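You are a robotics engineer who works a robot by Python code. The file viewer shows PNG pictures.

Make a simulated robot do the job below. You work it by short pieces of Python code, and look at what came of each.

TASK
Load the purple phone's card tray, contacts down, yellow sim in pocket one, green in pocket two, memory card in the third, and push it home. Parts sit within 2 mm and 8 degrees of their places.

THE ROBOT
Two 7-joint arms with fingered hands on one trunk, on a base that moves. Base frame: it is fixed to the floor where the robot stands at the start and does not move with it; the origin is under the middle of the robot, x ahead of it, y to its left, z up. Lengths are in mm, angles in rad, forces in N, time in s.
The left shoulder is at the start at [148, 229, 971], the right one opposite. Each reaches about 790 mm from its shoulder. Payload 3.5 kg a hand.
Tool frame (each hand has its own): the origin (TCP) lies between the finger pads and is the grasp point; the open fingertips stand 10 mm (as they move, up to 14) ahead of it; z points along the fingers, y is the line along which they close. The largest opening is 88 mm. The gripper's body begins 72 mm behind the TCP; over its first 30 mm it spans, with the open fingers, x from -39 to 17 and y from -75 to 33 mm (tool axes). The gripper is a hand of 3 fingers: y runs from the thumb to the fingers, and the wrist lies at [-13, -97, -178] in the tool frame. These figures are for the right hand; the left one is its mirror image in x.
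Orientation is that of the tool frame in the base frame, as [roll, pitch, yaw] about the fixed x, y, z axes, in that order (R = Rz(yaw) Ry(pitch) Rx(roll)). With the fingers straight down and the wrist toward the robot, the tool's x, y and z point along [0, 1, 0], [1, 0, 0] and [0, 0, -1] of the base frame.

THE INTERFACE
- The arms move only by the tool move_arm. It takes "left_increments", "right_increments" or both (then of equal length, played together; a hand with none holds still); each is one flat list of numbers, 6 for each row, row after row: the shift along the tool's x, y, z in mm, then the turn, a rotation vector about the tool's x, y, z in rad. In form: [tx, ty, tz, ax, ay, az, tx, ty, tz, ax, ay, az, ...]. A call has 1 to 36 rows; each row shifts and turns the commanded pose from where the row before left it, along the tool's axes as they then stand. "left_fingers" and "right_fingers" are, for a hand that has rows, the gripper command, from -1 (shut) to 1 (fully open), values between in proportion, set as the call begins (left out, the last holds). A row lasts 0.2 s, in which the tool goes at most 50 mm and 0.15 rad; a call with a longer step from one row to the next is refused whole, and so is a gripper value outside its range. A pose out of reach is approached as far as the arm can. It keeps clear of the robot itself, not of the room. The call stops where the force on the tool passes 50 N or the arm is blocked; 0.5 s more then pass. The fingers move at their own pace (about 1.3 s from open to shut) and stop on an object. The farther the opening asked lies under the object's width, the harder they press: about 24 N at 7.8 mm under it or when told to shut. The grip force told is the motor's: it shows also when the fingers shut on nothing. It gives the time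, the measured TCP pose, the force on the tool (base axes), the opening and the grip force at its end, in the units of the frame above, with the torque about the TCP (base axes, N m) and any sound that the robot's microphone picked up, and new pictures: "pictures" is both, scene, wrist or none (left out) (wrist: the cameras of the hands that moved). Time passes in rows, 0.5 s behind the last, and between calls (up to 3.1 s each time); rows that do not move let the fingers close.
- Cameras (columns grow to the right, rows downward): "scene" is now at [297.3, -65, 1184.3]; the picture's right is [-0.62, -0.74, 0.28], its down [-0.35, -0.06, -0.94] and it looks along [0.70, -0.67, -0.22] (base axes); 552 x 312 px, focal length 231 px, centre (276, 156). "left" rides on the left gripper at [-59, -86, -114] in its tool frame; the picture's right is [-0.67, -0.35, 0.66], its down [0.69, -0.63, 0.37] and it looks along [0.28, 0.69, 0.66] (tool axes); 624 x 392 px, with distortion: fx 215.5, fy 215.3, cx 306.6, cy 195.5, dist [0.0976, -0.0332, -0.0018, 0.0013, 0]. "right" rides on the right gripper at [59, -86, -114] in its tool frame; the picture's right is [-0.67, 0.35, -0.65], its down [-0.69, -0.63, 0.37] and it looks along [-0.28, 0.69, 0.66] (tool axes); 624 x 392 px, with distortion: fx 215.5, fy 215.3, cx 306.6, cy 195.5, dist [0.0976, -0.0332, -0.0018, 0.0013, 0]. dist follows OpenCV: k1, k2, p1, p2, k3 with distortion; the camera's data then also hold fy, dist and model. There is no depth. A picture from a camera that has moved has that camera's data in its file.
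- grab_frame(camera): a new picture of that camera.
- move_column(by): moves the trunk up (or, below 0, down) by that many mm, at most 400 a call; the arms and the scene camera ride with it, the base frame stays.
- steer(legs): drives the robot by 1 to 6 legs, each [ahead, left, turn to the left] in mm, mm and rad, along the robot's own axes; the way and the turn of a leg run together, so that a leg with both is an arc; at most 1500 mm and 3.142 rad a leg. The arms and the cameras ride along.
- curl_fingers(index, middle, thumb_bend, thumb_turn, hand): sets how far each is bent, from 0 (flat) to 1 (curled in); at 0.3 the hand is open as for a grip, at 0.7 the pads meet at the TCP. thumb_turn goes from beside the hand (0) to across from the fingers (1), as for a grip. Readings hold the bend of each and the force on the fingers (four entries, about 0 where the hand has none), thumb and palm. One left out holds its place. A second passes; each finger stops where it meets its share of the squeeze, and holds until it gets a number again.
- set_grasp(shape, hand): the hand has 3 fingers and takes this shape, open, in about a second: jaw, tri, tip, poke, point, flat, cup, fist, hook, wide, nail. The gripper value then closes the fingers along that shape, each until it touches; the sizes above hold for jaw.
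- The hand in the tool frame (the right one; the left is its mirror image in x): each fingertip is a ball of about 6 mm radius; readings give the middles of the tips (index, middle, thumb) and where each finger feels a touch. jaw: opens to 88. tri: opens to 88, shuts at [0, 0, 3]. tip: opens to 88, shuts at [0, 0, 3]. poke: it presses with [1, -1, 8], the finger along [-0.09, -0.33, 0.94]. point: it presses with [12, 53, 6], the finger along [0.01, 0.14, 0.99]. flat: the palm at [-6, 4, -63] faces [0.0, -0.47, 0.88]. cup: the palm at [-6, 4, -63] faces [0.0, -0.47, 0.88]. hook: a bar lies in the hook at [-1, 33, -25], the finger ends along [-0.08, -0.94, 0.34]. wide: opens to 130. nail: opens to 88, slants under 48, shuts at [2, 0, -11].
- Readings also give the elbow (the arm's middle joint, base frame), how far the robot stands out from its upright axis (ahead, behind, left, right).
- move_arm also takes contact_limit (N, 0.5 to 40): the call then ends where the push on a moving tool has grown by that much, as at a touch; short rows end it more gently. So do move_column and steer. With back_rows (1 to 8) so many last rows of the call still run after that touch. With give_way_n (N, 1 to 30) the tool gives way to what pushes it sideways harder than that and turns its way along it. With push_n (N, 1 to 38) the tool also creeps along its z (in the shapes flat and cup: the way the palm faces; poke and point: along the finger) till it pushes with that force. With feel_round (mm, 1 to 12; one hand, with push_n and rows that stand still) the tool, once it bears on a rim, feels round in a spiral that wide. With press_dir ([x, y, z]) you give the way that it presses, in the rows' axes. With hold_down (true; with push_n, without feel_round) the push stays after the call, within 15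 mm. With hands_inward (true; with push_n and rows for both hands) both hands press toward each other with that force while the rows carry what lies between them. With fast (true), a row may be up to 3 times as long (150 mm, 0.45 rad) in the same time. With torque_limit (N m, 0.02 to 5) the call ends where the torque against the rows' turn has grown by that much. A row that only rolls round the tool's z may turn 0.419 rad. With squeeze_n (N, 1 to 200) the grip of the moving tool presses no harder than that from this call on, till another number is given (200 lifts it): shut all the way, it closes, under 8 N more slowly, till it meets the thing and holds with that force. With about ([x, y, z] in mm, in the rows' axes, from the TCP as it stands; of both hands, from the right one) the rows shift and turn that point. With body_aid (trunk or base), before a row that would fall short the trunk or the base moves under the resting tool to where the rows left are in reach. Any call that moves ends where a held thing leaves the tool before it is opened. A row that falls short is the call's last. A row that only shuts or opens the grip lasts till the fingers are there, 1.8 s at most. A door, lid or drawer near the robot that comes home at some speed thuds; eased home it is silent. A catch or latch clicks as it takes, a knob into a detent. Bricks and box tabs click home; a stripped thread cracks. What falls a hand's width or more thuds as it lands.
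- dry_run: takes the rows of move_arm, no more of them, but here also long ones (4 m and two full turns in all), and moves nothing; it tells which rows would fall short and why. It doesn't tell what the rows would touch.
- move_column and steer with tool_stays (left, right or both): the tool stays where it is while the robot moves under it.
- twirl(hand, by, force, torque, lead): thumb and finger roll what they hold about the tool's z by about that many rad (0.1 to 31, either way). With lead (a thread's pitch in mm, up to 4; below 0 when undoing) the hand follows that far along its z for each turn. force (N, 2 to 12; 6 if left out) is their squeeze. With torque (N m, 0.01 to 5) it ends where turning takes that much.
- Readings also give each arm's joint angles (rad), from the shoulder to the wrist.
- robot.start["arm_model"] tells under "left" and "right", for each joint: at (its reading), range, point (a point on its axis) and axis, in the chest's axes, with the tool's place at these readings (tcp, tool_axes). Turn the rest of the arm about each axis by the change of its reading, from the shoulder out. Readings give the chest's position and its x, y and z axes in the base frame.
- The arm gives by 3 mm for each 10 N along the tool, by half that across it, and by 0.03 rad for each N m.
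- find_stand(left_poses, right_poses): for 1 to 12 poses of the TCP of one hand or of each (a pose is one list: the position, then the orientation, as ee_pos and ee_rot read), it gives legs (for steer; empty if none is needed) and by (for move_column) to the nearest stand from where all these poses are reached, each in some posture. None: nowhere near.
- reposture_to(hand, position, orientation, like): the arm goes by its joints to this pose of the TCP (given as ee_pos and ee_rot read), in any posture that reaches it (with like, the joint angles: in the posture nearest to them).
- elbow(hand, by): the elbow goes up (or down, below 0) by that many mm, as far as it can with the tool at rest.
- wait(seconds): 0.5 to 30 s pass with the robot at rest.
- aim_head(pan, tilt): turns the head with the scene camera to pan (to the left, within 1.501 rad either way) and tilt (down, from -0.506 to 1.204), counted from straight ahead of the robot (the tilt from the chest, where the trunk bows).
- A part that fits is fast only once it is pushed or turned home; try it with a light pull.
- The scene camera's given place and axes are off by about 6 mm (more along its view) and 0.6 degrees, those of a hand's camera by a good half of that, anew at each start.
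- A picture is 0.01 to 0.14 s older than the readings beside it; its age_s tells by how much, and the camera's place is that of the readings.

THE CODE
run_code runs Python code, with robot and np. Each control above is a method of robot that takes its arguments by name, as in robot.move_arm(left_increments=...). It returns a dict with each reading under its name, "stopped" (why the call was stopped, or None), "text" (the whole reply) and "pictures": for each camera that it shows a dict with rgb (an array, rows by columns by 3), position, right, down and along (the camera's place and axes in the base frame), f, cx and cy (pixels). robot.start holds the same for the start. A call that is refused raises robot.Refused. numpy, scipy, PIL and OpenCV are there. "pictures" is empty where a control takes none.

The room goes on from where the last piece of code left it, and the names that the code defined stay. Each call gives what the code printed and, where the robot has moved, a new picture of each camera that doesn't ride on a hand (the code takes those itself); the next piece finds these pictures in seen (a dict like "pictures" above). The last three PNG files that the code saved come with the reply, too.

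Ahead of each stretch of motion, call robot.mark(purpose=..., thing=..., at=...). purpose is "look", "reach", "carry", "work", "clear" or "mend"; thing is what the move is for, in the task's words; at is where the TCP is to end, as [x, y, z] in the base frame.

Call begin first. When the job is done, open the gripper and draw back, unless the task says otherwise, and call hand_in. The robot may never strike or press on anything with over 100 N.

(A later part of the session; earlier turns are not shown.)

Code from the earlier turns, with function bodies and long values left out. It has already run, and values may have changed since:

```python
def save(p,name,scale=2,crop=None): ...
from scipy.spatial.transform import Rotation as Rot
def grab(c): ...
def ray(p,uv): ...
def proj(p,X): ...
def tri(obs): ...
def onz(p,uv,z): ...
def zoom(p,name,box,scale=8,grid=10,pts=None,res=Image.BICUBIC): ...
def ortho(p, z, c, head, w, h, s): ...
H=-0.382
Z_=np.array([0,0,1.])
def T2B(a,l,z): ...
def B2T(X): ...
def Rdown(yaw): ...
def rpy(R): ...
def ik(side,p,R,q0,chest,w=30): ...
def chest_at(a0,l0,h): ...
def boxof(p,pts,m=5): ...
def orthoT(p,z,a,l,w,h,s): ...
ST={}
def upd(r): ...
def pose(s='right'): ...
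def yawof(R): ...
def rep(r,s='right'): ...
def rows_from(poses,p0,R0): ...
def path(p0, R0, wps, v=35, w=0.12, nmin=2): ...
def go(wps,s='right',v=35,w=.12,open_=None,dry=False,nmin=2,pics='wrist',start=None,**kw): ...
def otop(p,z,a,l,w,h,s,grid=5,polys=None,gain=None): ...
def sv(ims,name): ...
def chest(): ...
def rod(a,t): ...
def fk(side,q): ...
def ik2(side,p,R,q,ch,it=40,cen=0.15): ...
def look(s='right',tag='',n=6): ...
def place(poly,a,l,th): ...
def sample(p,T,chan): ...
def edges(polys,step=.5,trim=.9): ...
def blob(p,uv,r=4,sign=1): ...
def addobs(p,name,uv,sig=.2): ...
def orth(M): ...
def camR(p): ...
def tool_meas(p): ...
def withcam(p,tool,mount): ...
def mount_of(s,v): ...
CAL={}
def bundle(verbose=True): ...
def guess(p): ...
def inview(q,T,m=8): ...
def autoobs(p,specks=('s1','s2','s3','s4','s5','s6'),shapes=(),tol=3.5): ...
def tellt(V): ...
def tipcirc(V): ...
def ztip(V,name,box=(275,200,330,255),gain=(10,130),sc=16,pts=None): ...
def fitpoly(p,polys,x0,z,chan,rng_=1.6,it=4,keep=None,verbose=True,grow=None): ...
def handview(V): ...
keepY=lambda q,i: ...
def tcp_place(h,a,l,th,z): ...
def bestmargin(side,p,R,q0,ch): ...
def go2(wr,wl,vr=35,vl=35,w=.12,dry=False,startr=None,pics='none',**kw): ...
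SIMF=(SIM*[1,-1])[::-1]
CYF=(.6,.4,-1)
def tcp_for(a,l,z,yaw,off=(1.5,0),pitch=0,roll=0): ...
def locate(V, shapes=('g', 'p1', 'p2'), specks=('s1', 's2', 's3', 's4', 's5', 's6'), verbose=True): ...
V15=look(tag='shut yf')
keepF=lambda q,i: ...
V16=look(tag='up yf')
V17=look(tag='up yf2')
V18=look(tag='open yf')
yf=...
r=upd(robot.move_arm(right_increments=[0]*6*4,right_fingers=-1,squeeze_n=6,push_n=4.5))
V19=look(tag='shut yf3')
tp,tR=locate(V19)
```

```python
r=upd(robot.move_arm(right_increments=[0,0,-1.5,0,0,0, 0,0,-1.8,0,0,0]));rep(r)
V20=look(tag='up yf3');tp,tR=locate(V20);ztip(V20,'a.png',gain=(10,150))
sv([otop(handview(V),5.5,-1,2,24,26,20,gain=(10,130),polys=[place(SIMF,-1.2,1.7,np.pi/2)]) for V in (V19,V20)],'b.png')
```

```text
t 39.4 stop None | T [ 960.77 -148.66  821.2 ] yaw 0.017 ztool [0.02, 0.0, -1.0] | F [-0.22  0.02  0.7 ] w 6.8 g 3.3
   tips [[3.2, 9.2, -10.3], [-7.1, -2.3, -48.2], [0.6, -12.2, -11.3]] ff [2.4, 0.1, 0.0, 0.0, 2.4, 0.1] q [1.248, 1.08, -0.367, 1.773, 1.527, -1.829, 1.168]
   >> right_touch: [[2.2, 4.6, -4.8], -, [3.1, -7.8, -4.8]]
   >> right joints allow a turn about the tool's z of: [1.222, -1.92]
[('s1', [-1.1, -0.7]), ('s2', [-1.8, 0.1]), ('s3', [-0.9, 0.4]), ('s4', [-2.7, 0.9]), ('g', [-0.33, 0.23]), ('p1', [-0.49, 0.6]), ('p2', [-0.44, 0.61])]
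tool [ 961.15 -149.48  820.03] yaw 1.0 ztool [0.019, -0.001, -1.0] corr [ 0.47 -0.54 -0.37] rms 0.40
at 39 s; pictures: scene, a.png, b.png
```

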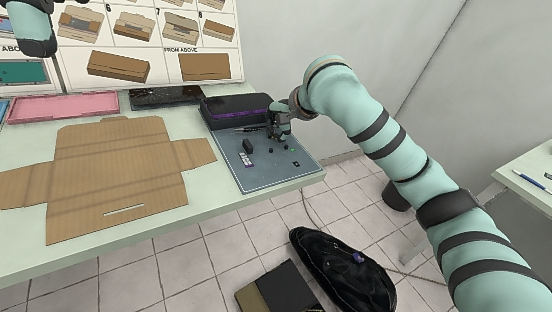

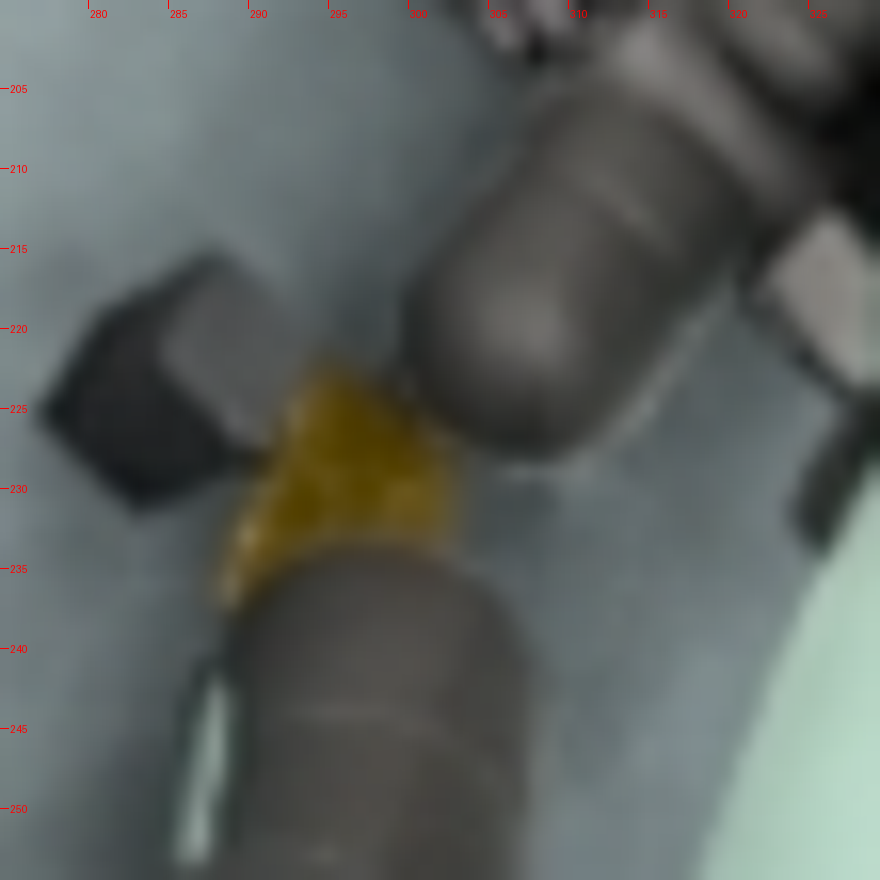

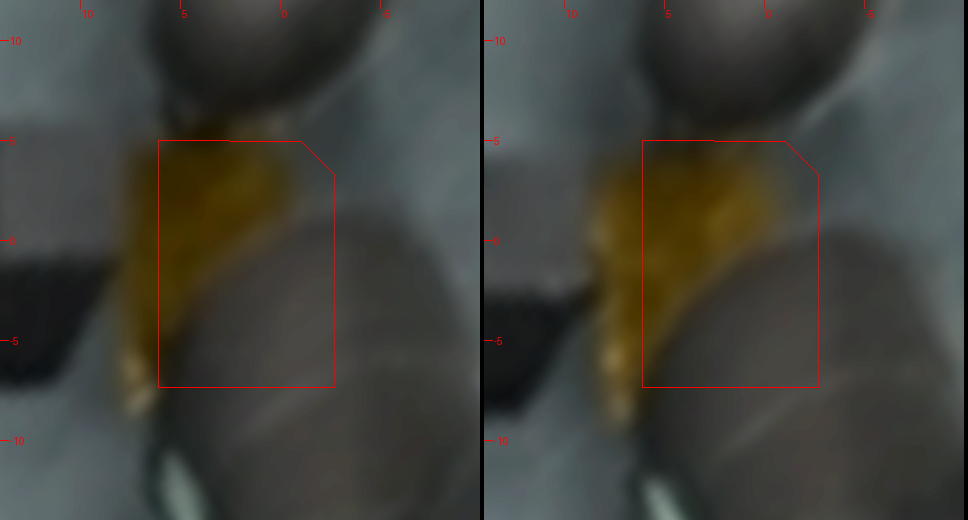

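```python
tg=tcp_for(956.5,-135.2,827.3,np.radians(1),off=(4.2,-1.9),pitch=-.017);print(B2T(tg[0]))
robot.mark(purpose='mend',thing='yellow sim',at=list(tg[0]))
p0,R0=V20['c']['tool']
r=go([(p0+Z_*7,R0),(p0*.5+tg[0]*.5+Z_*5.3,R0),(tg[0],R0)],start=(p0,R0),v=4.5)
V21=look(tag='over ped');tp,tR=locate(V21);ztip(V21,'a.png',gain=(10,150))
sv([otop(handview(V),5.5,-1,2,24,26,20,gain=(10,130),polys=[place(SIMF,-1.2,1.7,np.pi/2)]) for V in (V20,V21)],'b.png')
```

```text
[ 958.47 -139.37  827.3 ]
t 41.1 stop None | T [ 958.53 -142.02  827.4 ] yaw 0.017 ztool [0.02, 0.0, -1.0] | F [-0.98  0.04 -0.1 ] w 6.9 g 1.9
   tips [[3.2, 9.2, -10.3], [-7.0, -2.3, -44.6], [0.6, -12.2, -11.3]] ff [2.4, 0.1, 0.1, 0.0, 2.2, 0.0] q [1.276, 1.08, -0.384, 1.791, 1.545, -1.857, 1.21]
   >> right_touch: [[2.3, 5.7, -5.1], -, [2.7, -7.8, -4.7]]
   >> right joints allow a turn about the tool's z of: [1.222, -1.92]
[('s1', [1.6, 0.9]), ('s2', [2.1, 1.4]), ('s3', [2.0, 1.4]), ('s4', [2.5, 1.9]), ('g', [0.04, -1.44]), ('p1', [-0.03, -1.05]), ('p2', [0.03, -1.0])]
tool [ 958.99 -140.23  827.08] yaw 1.0 ztool [0.018, 0.0, -1.0] corr [ 0.09  1.11 -0.43] rms 0.54
at 41 s; pictures: scene, a.png, b.png
```

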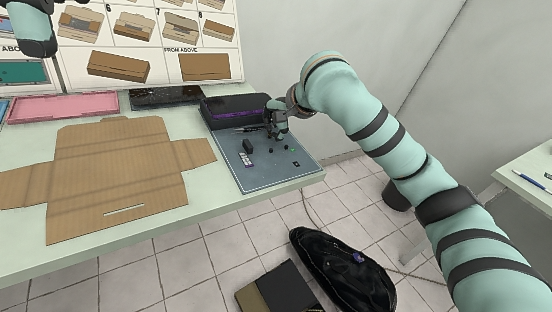

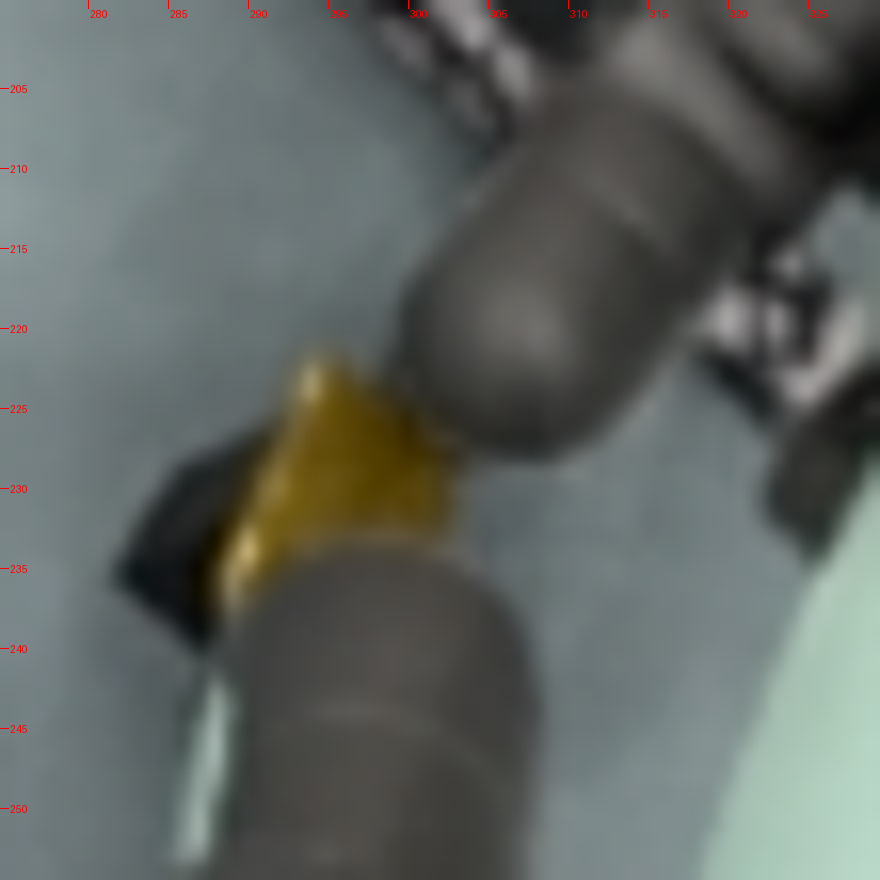

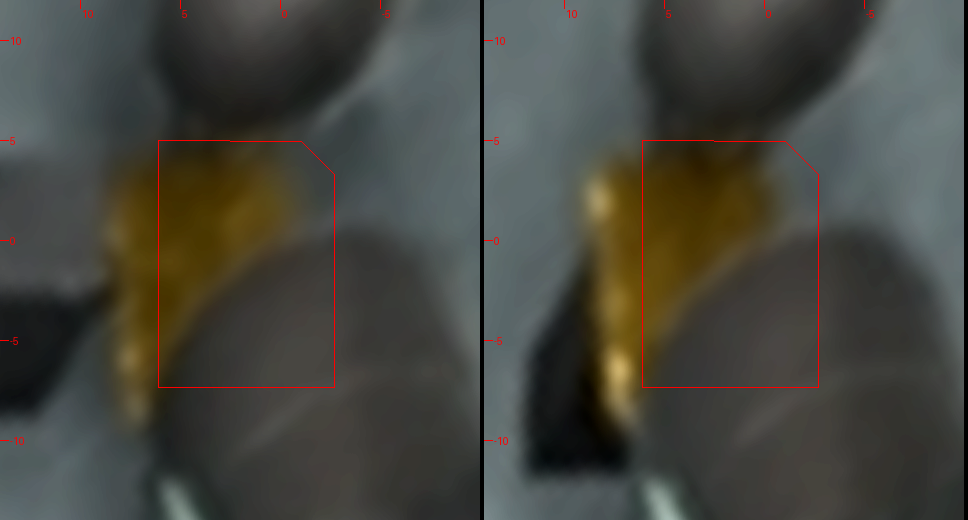

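```python
r=upd(robot.move_arm(right_increments=[.9,-.4,.5,0,0,0]));rep(r)
r=upd(robot.move_arm(right_increments=[0]*6,right_fingers=21/44-1));rep(r)
V22=look(tag='on ped');tp,tR=locate(V22);ztip(V22,'a.png',gain=(10,150))
sv([otop(V22['c'],z,957,-135,26,26,22,gain=(10,130)) for z in (CAL['zm']+8.9,CAL['zm'])],'b.png')
```

```text
t 41.6 stop None | T [ 960.16 -139.64  827.  ] yaw 0.017 ztool [0.02, 0.0, -1.0] | F [-0.46 -0.72  1.3 ] w 7.4 g 3.0
   tips [[3.2, 9.2, -10.3], [-7.0, -2.3, -44.6], [2.2, -12.9, -12.0]] ff [2.7, 0.0, 0.0, 0.0, 2.5, 0.0] q [1.276, 1.079, -0.386, 1.791, 1.545, -1.857, 1.213]
   >> right_touch: [[0.8, 5.3, -5.7], -, [3.1, -7.6, -5.8]]
   >> right joints allow a turn about the tool's z of: [1.222, -1.92]
t 42.8 stop None | T [ 960.22 -139.51  826.5 ] yaw 0.017 ztool [0.02, 0.0, -1.0] | F [ 0.33 -0.3  -0.8 ] w 20.6 g 0.1
   tips [[2.3, 16.2, -10.1], [-6.6, -3.2, -41.8], [1.8, -16.0, -11.1]] ff [0.1, 0.0, 0.0, 0.2, 0.0, 0.0] q [1.274, 1.079, -0.386, 1.792, 1.543, -1.855, 1.213]
   >> right joints allow a turn about the tool's z of: [1.222, -1.92]
[('s1', [0.7, -0.7]), ('s2', [1.1, -1.4]), ('s3', [0.9, -1.5]), ('s4', [1.5, -1.9]), ('g', [0.74, -0.07]), ('p1', [0.59, -0.04]), ('p2', [0.61, 0.02])]
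tool [ 958.69 -139.28  826.12] yaw 1.0 ztool [0.019, 0.0, -1.0] corr [-0.66 -0.04 -0.1 ] rms 0.40
at 43 s; pictures: scene, a.png, b.png
```

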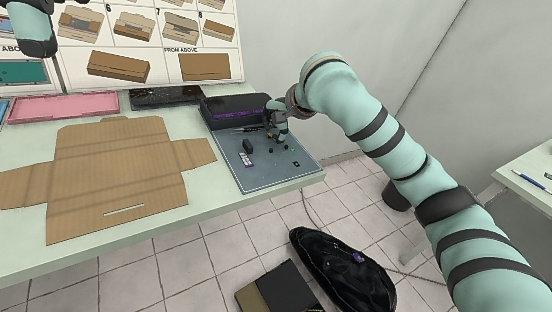

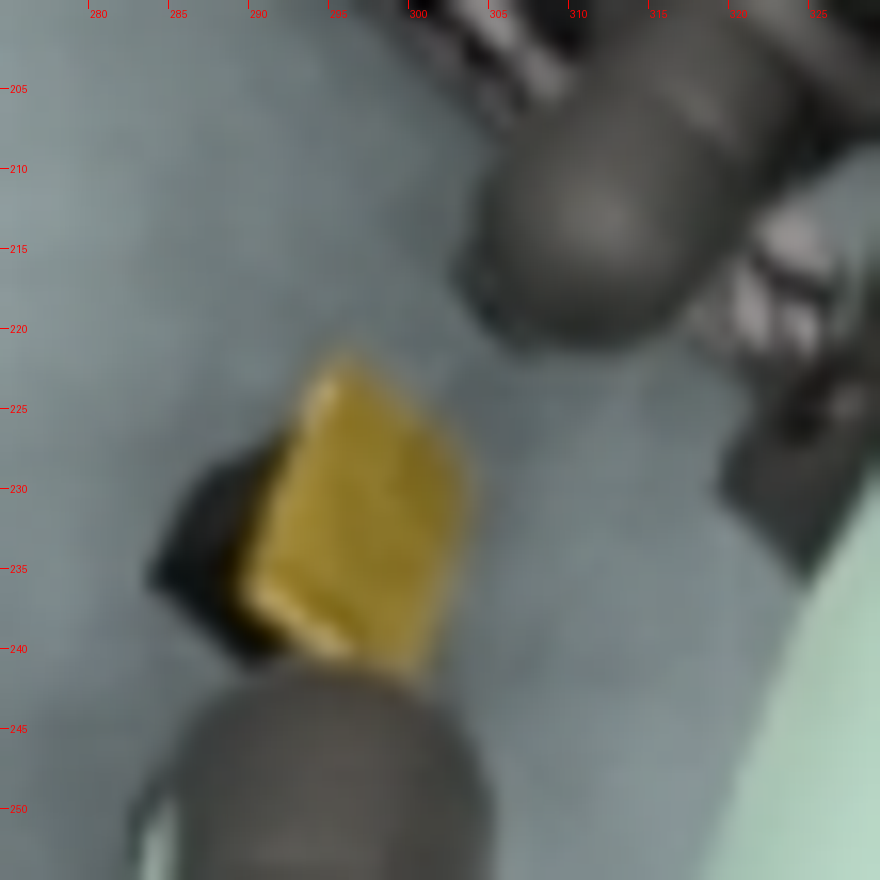

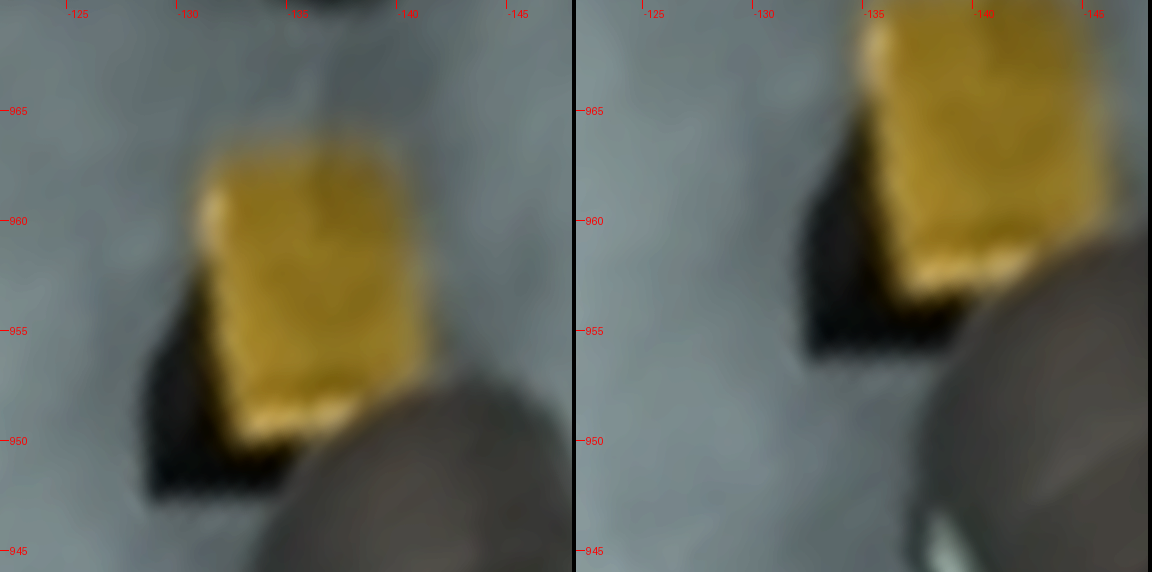

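```python
yp=fitpoly(V22['c'],[SIMF],(957,-136.2,np.radians(98)),831.6,CYF,keep=lambda q,i:not(q[0]<-4.5 and q[1]<0))
PIN=np.array([1.85,-.3,-11.05])
def padpose(a,l,z,yaw,roll,pitch=-.03):
    R=Rdown(H+yaw)@Rot.from_rotvec([0,roll,0]).as_matrix()@Rot.from_rotvec([pitch,0,0]).as_matrix()
    return T2B(a,l,z)-R@PIN,R
yw=yp[2]-np.pi/2
p0,R0=V22['c']['tool']
w1=[padpose(yp[0],yp[1],835,yw,np.radians(-22)),padpose(yp[0],yp[1],833,yw,np.radians(-45))]
w2=[padpose(yp[0],yp[1],845,yw,np.radians(-40)),padpose(947,-150,850,yw/2,0),padpose(938,-163,845,0,np.radians(55)),padpose(938,-163,832,0,np.radians(60))]
go(w1+w2,dry=True,start=(p0,R0),v=15,w=.14)
ch=chest();q=np.array(ST['right_joint angles'])
for p_,R_ in w1+w2:
    q,e,m,el=ik2('right',p_,R_,q,ch,it=25,cen=.1);pts=fk('right',q)[2];print(q,round(e,1),round(m,2),'elbow',el,'wrist',B2T(ch[1]@pts[5]+ch[0]),'cam',B2T(p_+R_@CAL['mo']['right'][0]))
S5=look('scene');L3=look('left')
zoom(S5,'a.png',(240,60,350,170),8);
C=[p0+R0@(CAL['mo']['right'][0]+CAL['mo']['right'][1]@np.array([x,y,z])) for x in(-21,21) for y in (-21,21) for z in (0,-23)]
zoom(S5,'a.png',(240,70,330,160),10,pts=proj(S5,C))
```

```text
fit a 956.96 l -136.33 th 97.15 deg grow 0.28  rms 0.10 n 59/59
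26 every row is in reach
right fingertips at the last pose, as now bent (base frame): [[825.0, -505.0, 832.0], [795.0, -526.0, 840.0], [794.0, -493.0, 832.0]]
[ 1.36  1.06 -0.56  1.85  1.38 -2.    1.13] 0.0 0.66 elbow [ 663.37 -291.31  884.94] wrist [ 850.31 -101.43  992.25] cam [858.49 -59.61 907.28]
[ 1.46  1.01 -0.8   1.9   1.22 -2.23  1.19] 0.0 0.62 elbow [ 682.57 -272.64  891.46] wrist [843.14 -44.24 959.03] cam [855.85 -38.56 865.01]
[ 1.48  1.04 -0.76  1.89  1.29 -2.19  1.19] 0.0 0.62 elbow [ 680.33 -277.99  901.9 ] wrist [844.56 -55.54 979.76] cam [856.25 -41.74 886.44]
[ 1.28  1.19 -0.42  1.81  1.6  -1.74  1.13] 0.0 0.71 elbow [ 631.4  -321.55  897.68] wrist [ 846.63 -170.8  1013.75] cam [ 855.6  -100.75  950.12]
[ 0.85  1.1   0.    1.61  2.07 -1.23  0.87] 0.0 0.8 elbow [ 569.99 -333.79  823.73] wrist [ 836.53 -305.45  927.05] cam [ 849.84 -213.55  947.36]
[ 0.81  1.03  0.04  1.58  2.1  -1.22  0.82] 0.0 0.76 elbow [ 566.31 -325.92  804.82] wrist [ 836.53 -312.06  901.32] cam [ 849.84 -222.28  929.57]
at 43 s; pictures: scene, a.png
```

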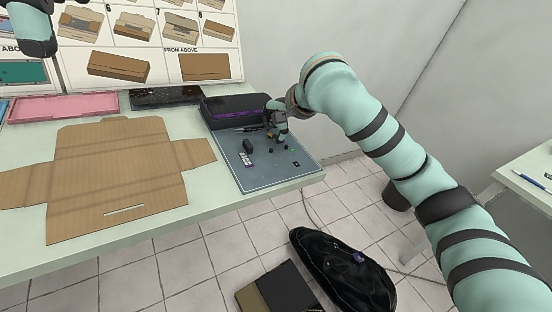

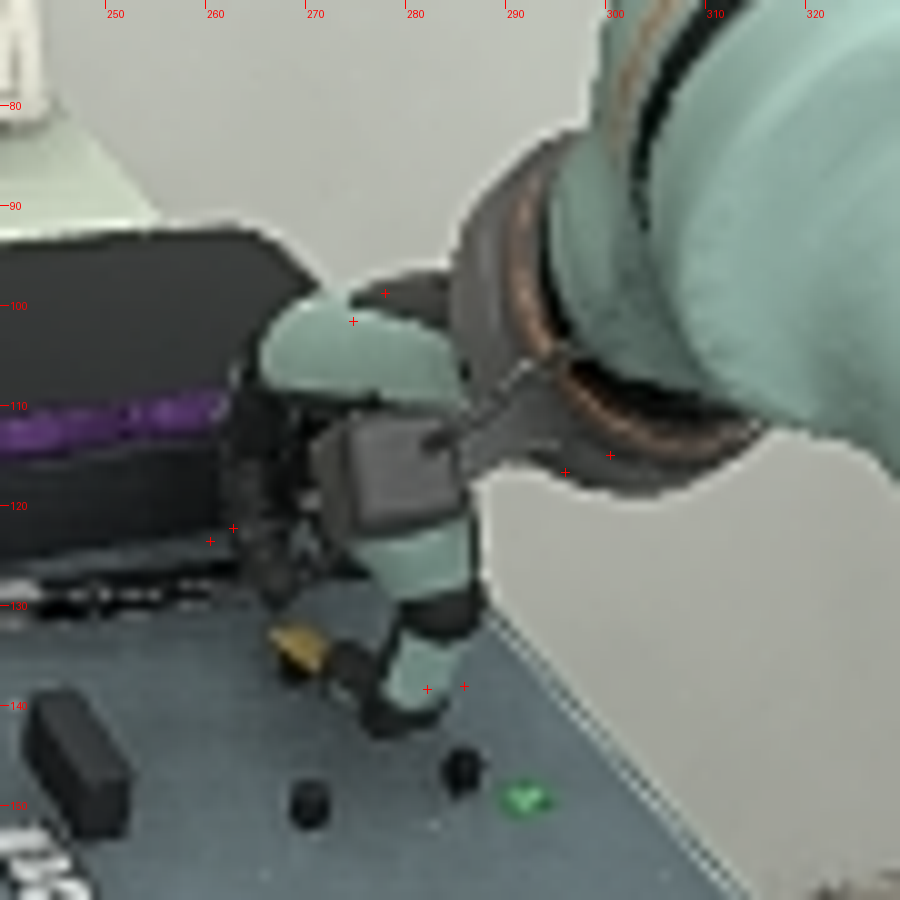

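```python
w1=[padpose(yp[0],yp[1],835,yw,np.radians(-25)),padpose(yp[0],yp[1],832,yw,np.radians(-52))]
robot.mark(purpose='mend',thing='yellow sim',at=list(w1[-1][0]))
r=go(w1,start=(p0,R0),v=10,w=.12,contact_limit=3)
V23=look(tag='lean left');save(V23,'a.png',2.5);ztip(V23,'b.png',gain=(10,180))
q=guess(V23);print(B2T(q['tool'][0]+q['tool'][1]@PIN))
```

```text
t 45.0 stop None | T [ 958.43 -146.59  826.1 ] yaw 0.152 ztool [0.13, -0.777, -0.616] | F [-0.32  0.52 -0.4 ] w 20.5 g 0.1
   tips [[2.3, 16.2, -10.1], [-7.0, -3.2, -40.1], [1.8, -16.0, -11.1]] ff [0.0, 0.1, 0.0, 0.0, 0.0, 0.0] q [1.445, 0.967, -0.808, 1.916, 1.161, -2.342, 1.185]
   >> right joints allow a turn about the tool's z of: [2.269, -2.269]
[ 957.1  -136.42  831.99]
at 45 s; pictures: scene, a.png, b.png
```

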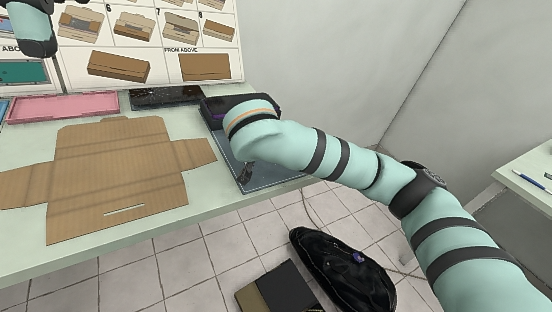

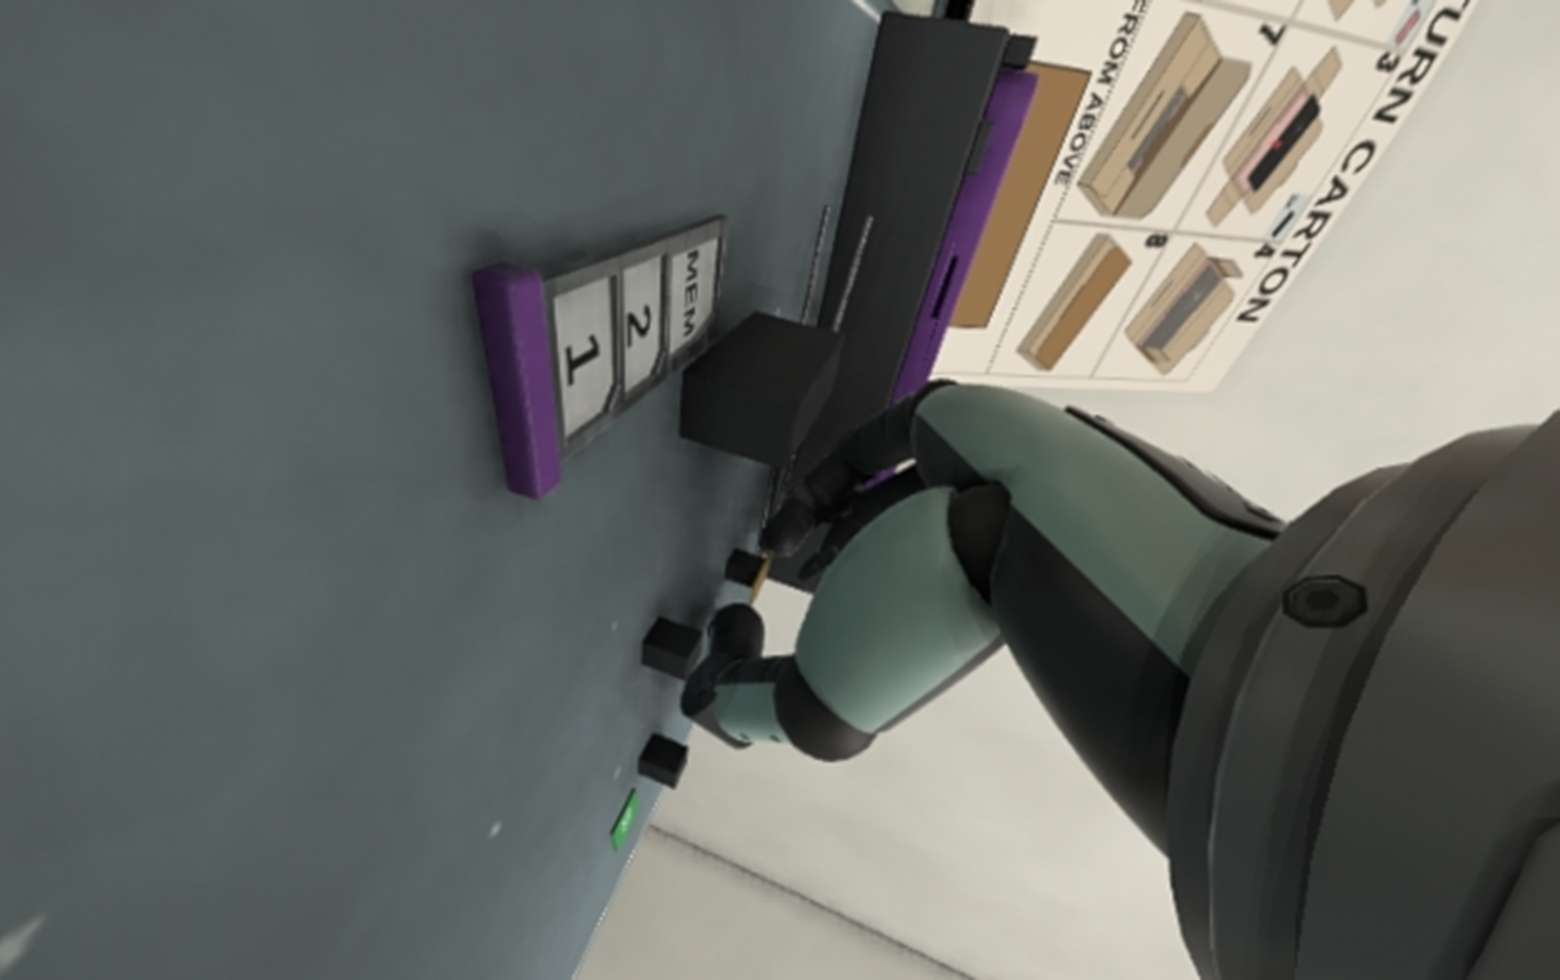

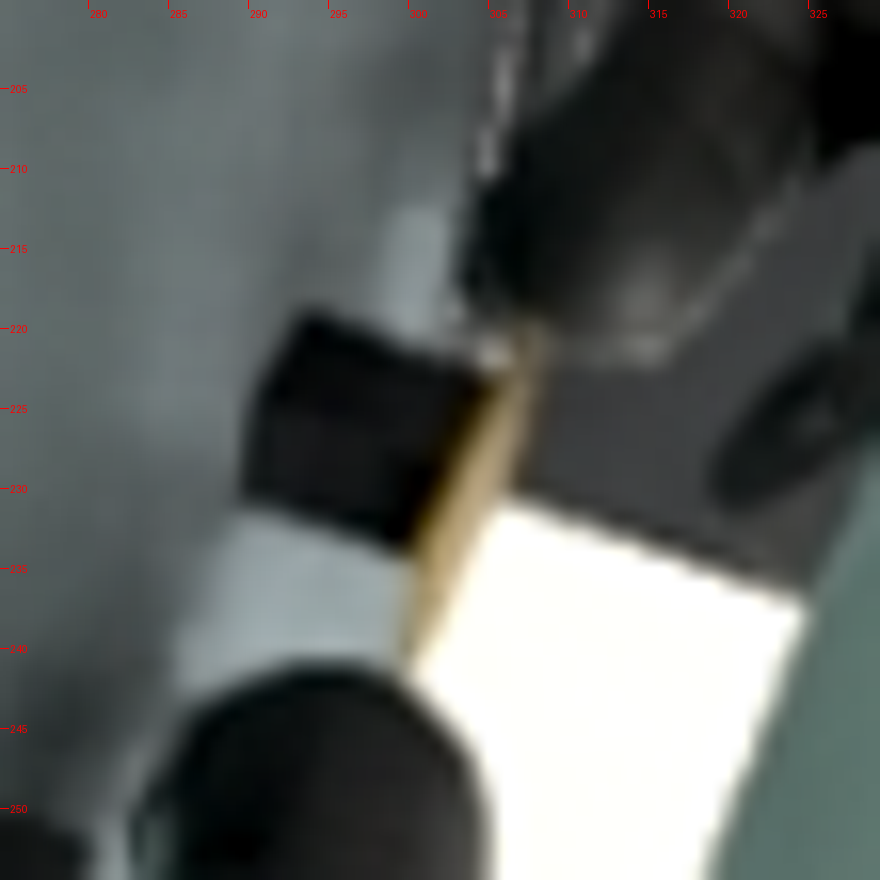

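```python
r=upd(robot.move_arm(right_increments=[0]*6,right_fingers=-1,squeeze_n=3));rep(r)
V24=look(tag='pad shut');ztip(V24,'b.png',gain=(10,180))
```

```text
t 46.5 stop None | T [ 958.41 -146.27  825.9 ] yaw 0.153 ztool [0.13, -0.776, -0.617] | F [ 2.73 -0.63  0.9 ] w 5.2 g 3.1
   tips [[3.1, 7.4, -10.2], [-7.3, -3.2, -44.3], [1.5, -11.2, -12.1]] ff [2.6, 0.0, 0.1, 0.0, 0.1, 0.0] q [1.445, 0.967, -0.808, 1.916, 1.162, -2.346, 1.189]
   >> right_touch: [[3.0, 2.8, -9.7], -, -]
   >> right joints allow a turn about the tool's z of: [2.269, -2.269]
at 46 s; pictures: scene, b.png
```

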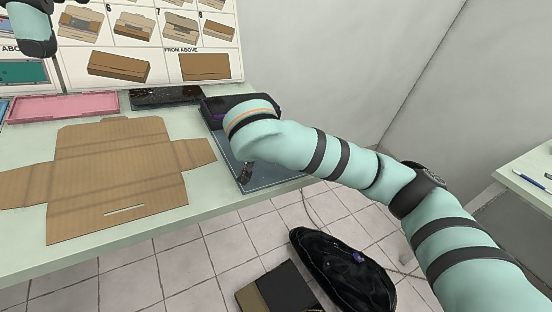

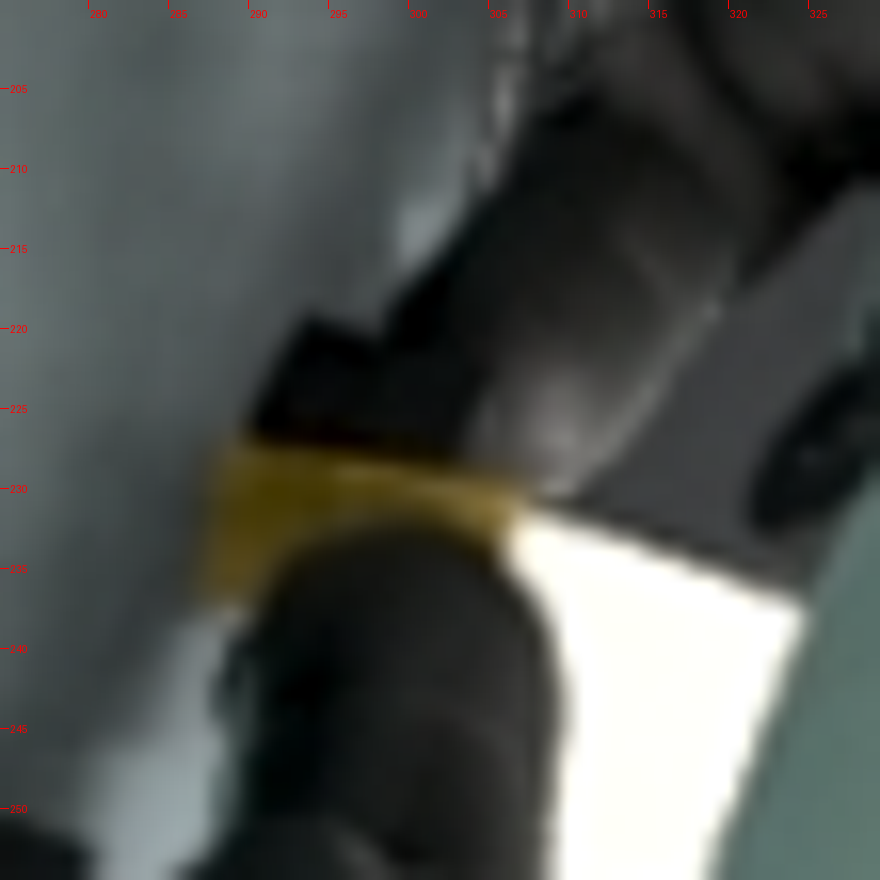

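```python
q=guess(V24)
for uv in [(288.5,227),(287,237.5)]: print('card foot',B2T(onz(q,uv,CAL['zm'])))
for uv in [(289.5,230.7),(293.5,218.7)]: print('block foot',B2T(onz(q,uv,CAL['zm'])))
def onplane(p,uv,axis,val):
    o,d=ray(p,uv);o=B2T(o);d=B2T(d);return o+d*(val-o[axis])/d[axis]
print('top left',onplane(q,(307.5,230.5),1,-132))
print('block top',onplane(guess(V23),(300,234.3),1,-138.3),onplane(guess(V23),(289.5,230.7),1,-138.3))
blk=[T2B(a,l,z) for a in (953.7,959.7) for l in (-132.2,-138.2) for z in (822.9,831.2)]
ztip(V24,'b.png',gain=(10,180),pts=proj(q,blk))
save(V24,'a.png',2.5)
```

```text
card foot [ 949.04 -131.78  822.91]
card foot [ 949.07 -141.29  822.91]
block foot [ 952.55 -138.24  822.91]
block foot [ 957.82 -131.89  822.91]
top left [ 951.84 -132.    834.7 ]
block top [ 953.83 -138.3   830.25] [ 953.74 -138.3   822.87]
at 46 s; pictures: b.png, a.png
```

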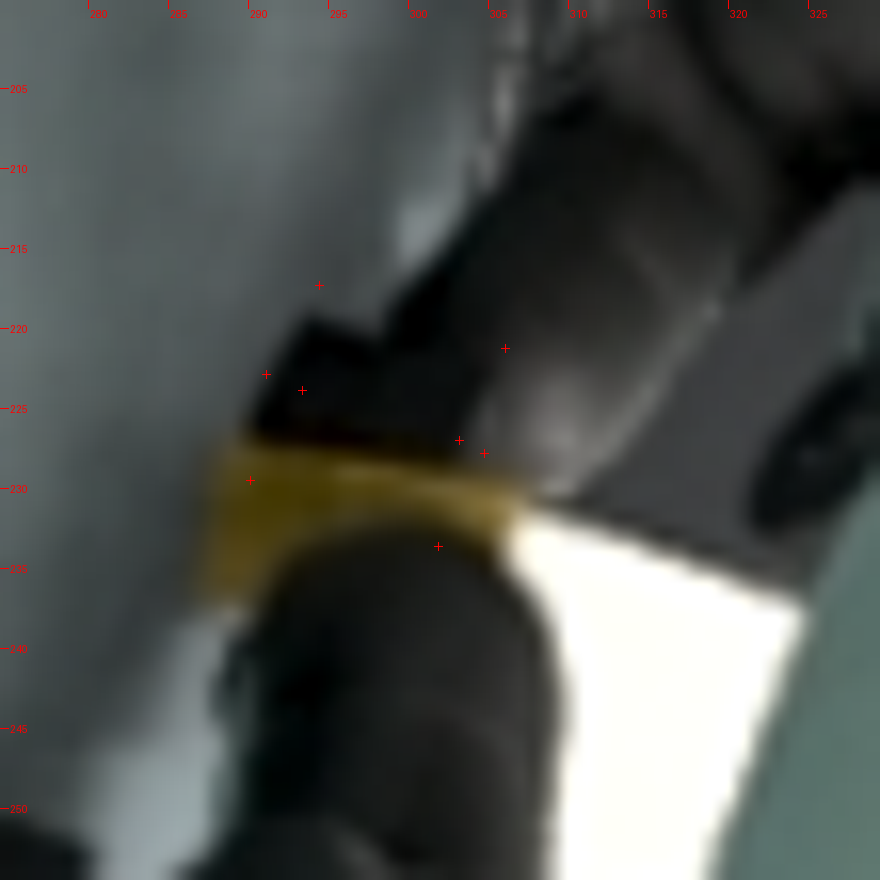

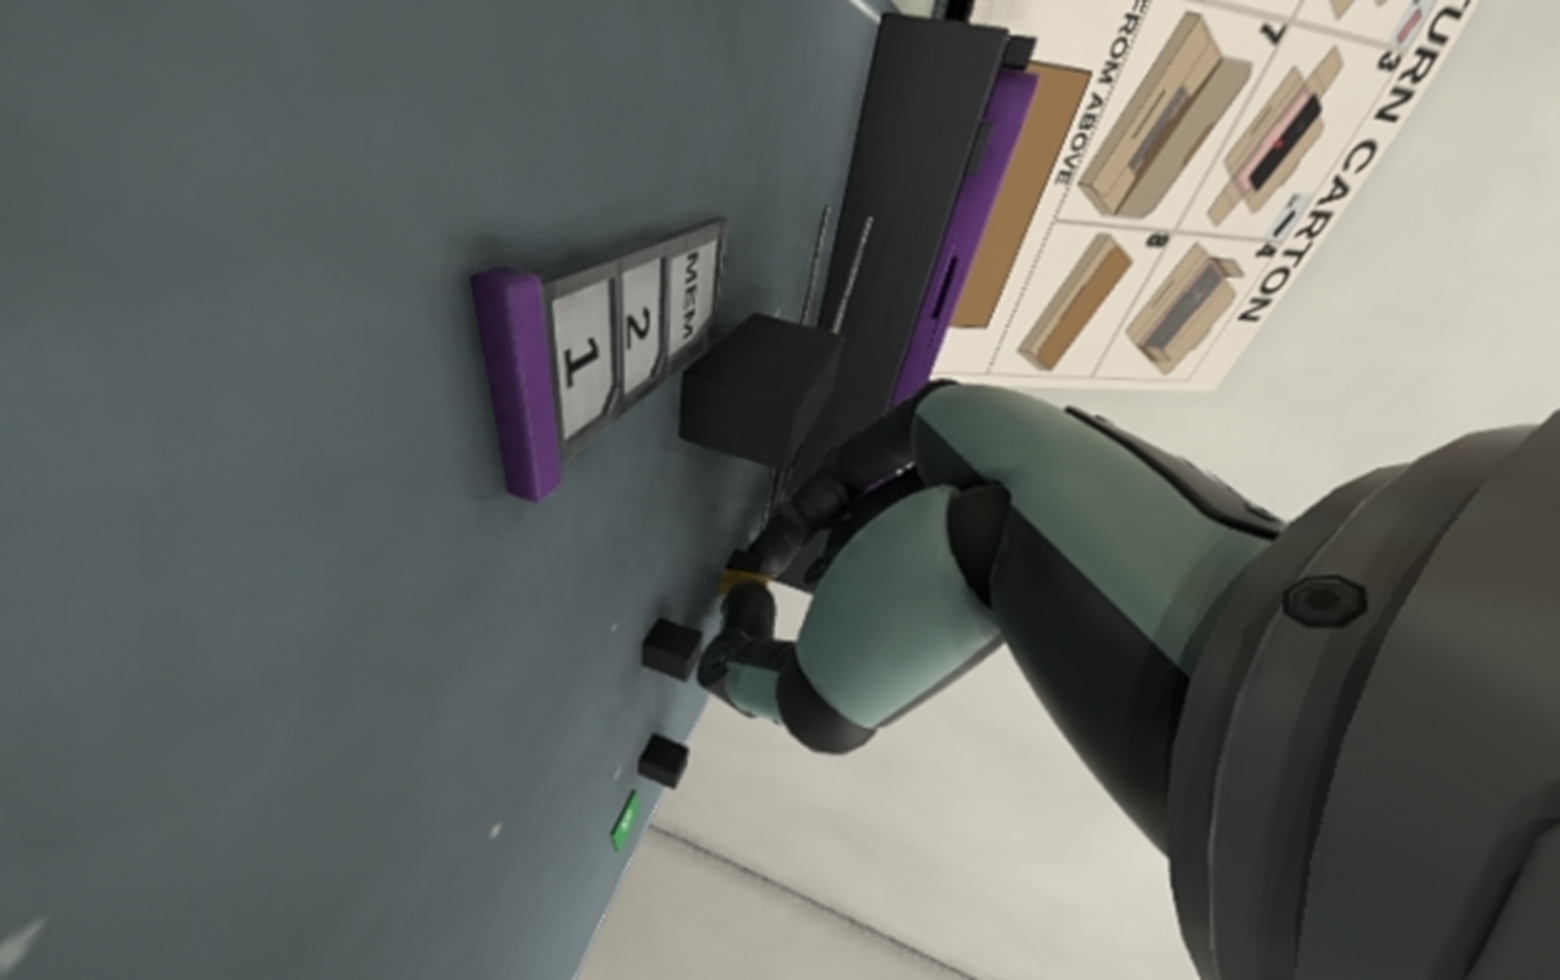

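```python
p0,R0=pose()
robot.mark(purpose='mend',thing='yellow sim',at=list(p0+Z_*6.3-Rdown(H+yw)[:,1]*21))
rows=rows_from([(p0,R0),(p0,R0),(p0+Z_*2,R0),(p0+Z_*4.5,R0),(p0+Z_*6.3,R0)],p0,R0)
r=upd(robot.move_arm(right_increments=rows,right_fingers=21/44-1));rep(r)
V25=look(tag='raised');ztip(V25,'b.png',gain=(10,180))
q=guess(V25);print(B2T(q['tool'][0]+V25['tips']@q['tool'][1].T))
```

```text
t 48.4 stop None | T [ 959.93 -144.69  832.  ] yaw 0.153 ztool [0.13, -0.776, -0.617] | F [-0.72 -0.61 -0.7 ] w 20.6 g 0.1
   tips [[1.6, 15.9, -10.7], [-7.7, -2.8, -40.3], [2.0, -17.0, -12.7]] ff [0.1, 0.0, 0.1, 0.1, 0.0, 0.1] q [1.454, 0.965, -0.801, 1.913, 1.176, -2.356, 1.185]
   >> right joints allow a turn about the tool's z of: [2.269, -2.269]
[[ 973.81 -133.3   838.07]
 [ 952.24 -118.83  863.32]
 [ 941.   -136.49  838.44]]
at 48 s; pictures: scene, b.png
```

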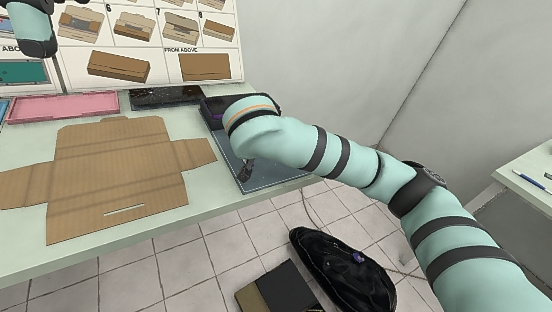

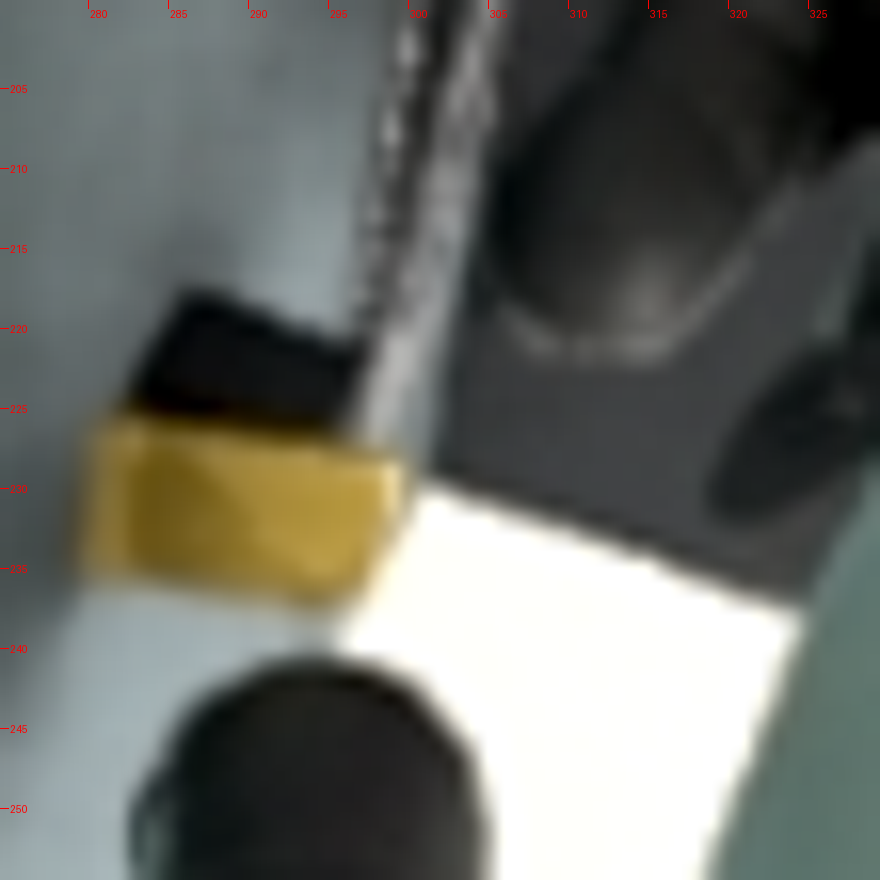

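```python
p0,R0=pose()
d=T2B(-22,-3,0)
fr=[.12,.3,.48,.62,.72,.8,.87,.94,1]
r=upd(robot.move_arm(right_increments=rows_from([(p0+d*f,R0) for f in fr],p0,R0),contact_limit=2.5));rep(r)
V26=look(tag='toppled');ztip(V26,'b.png',box=(265,185,335,255),gain=(10,180),sc=13)
```

```text
t 50.5 stop None | T [ 937.15 -147.81  834.5 ] yaw 0.153 ztool [0.13, -0.776, -0.617] | F [-0.35  0.07 -0.3 ] w 20.6 g 0.2
   tips [[1.6, 15.9, -10.7], [-7.7, -2.8, -40.3], [2.0, -17.0, -12.7]] ff [0.0, 0.1, 0.1, 0.0, 0.0, 0.0] q [1.414, 0.998, -0.77, 2.012, 1.253, -2.454, 1.267]
   >> right joints allow a turn about the tool's z of: [2.443, -2.269]
at 51 s; pictures: scene, b.png
```

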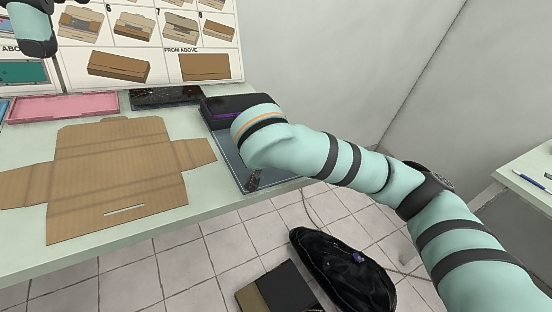

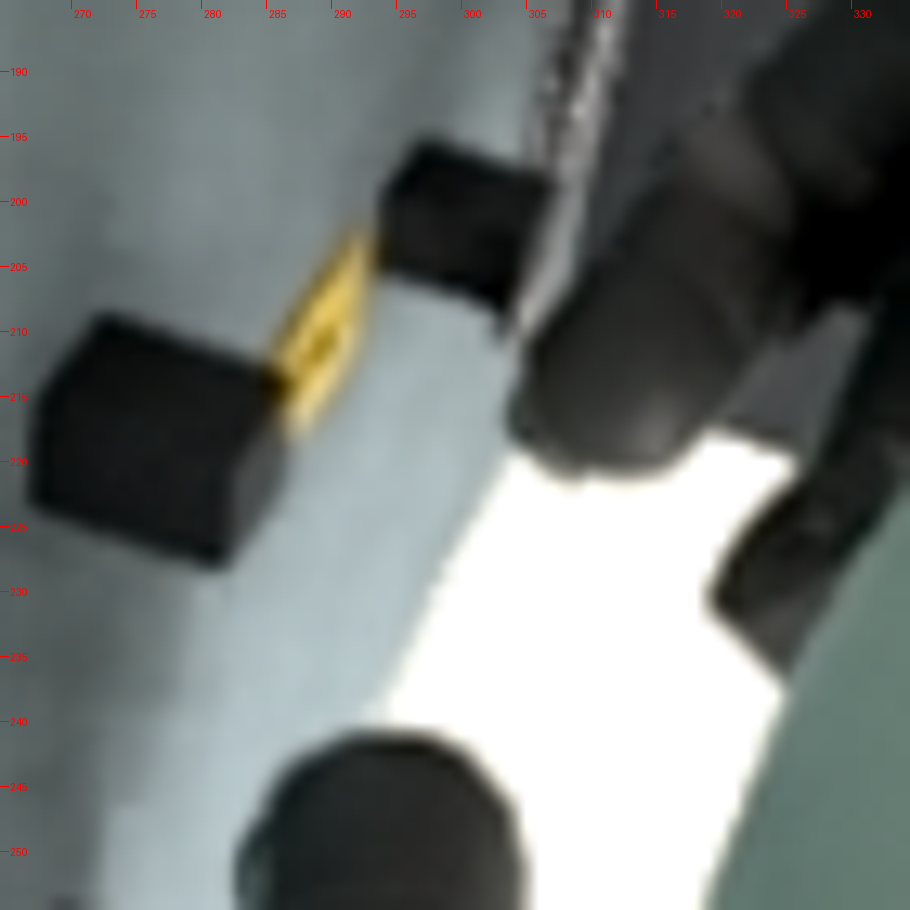

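```python
def zg(V,name,box,sc,gain=(10,180),grid=10,pts=None,gam=.8):
    q=dict(V);q['rgb']=(np.clip((V['fl']-gain[0])/(gain[1]-gain[0]),0,1)**gam*255).astype(np.uint8);zoom(q,name,box,sc,grid,pts=pts)
zg(V23,'a.png',(180,75,300,210),9)
zg(V23,'b.png',(345,60,415,165),11,gain=(5,130),grid=5)
save(V26,'c.png',2.5)
```

```text
at 51 s; pictures: a.png, b.png, c.png
```

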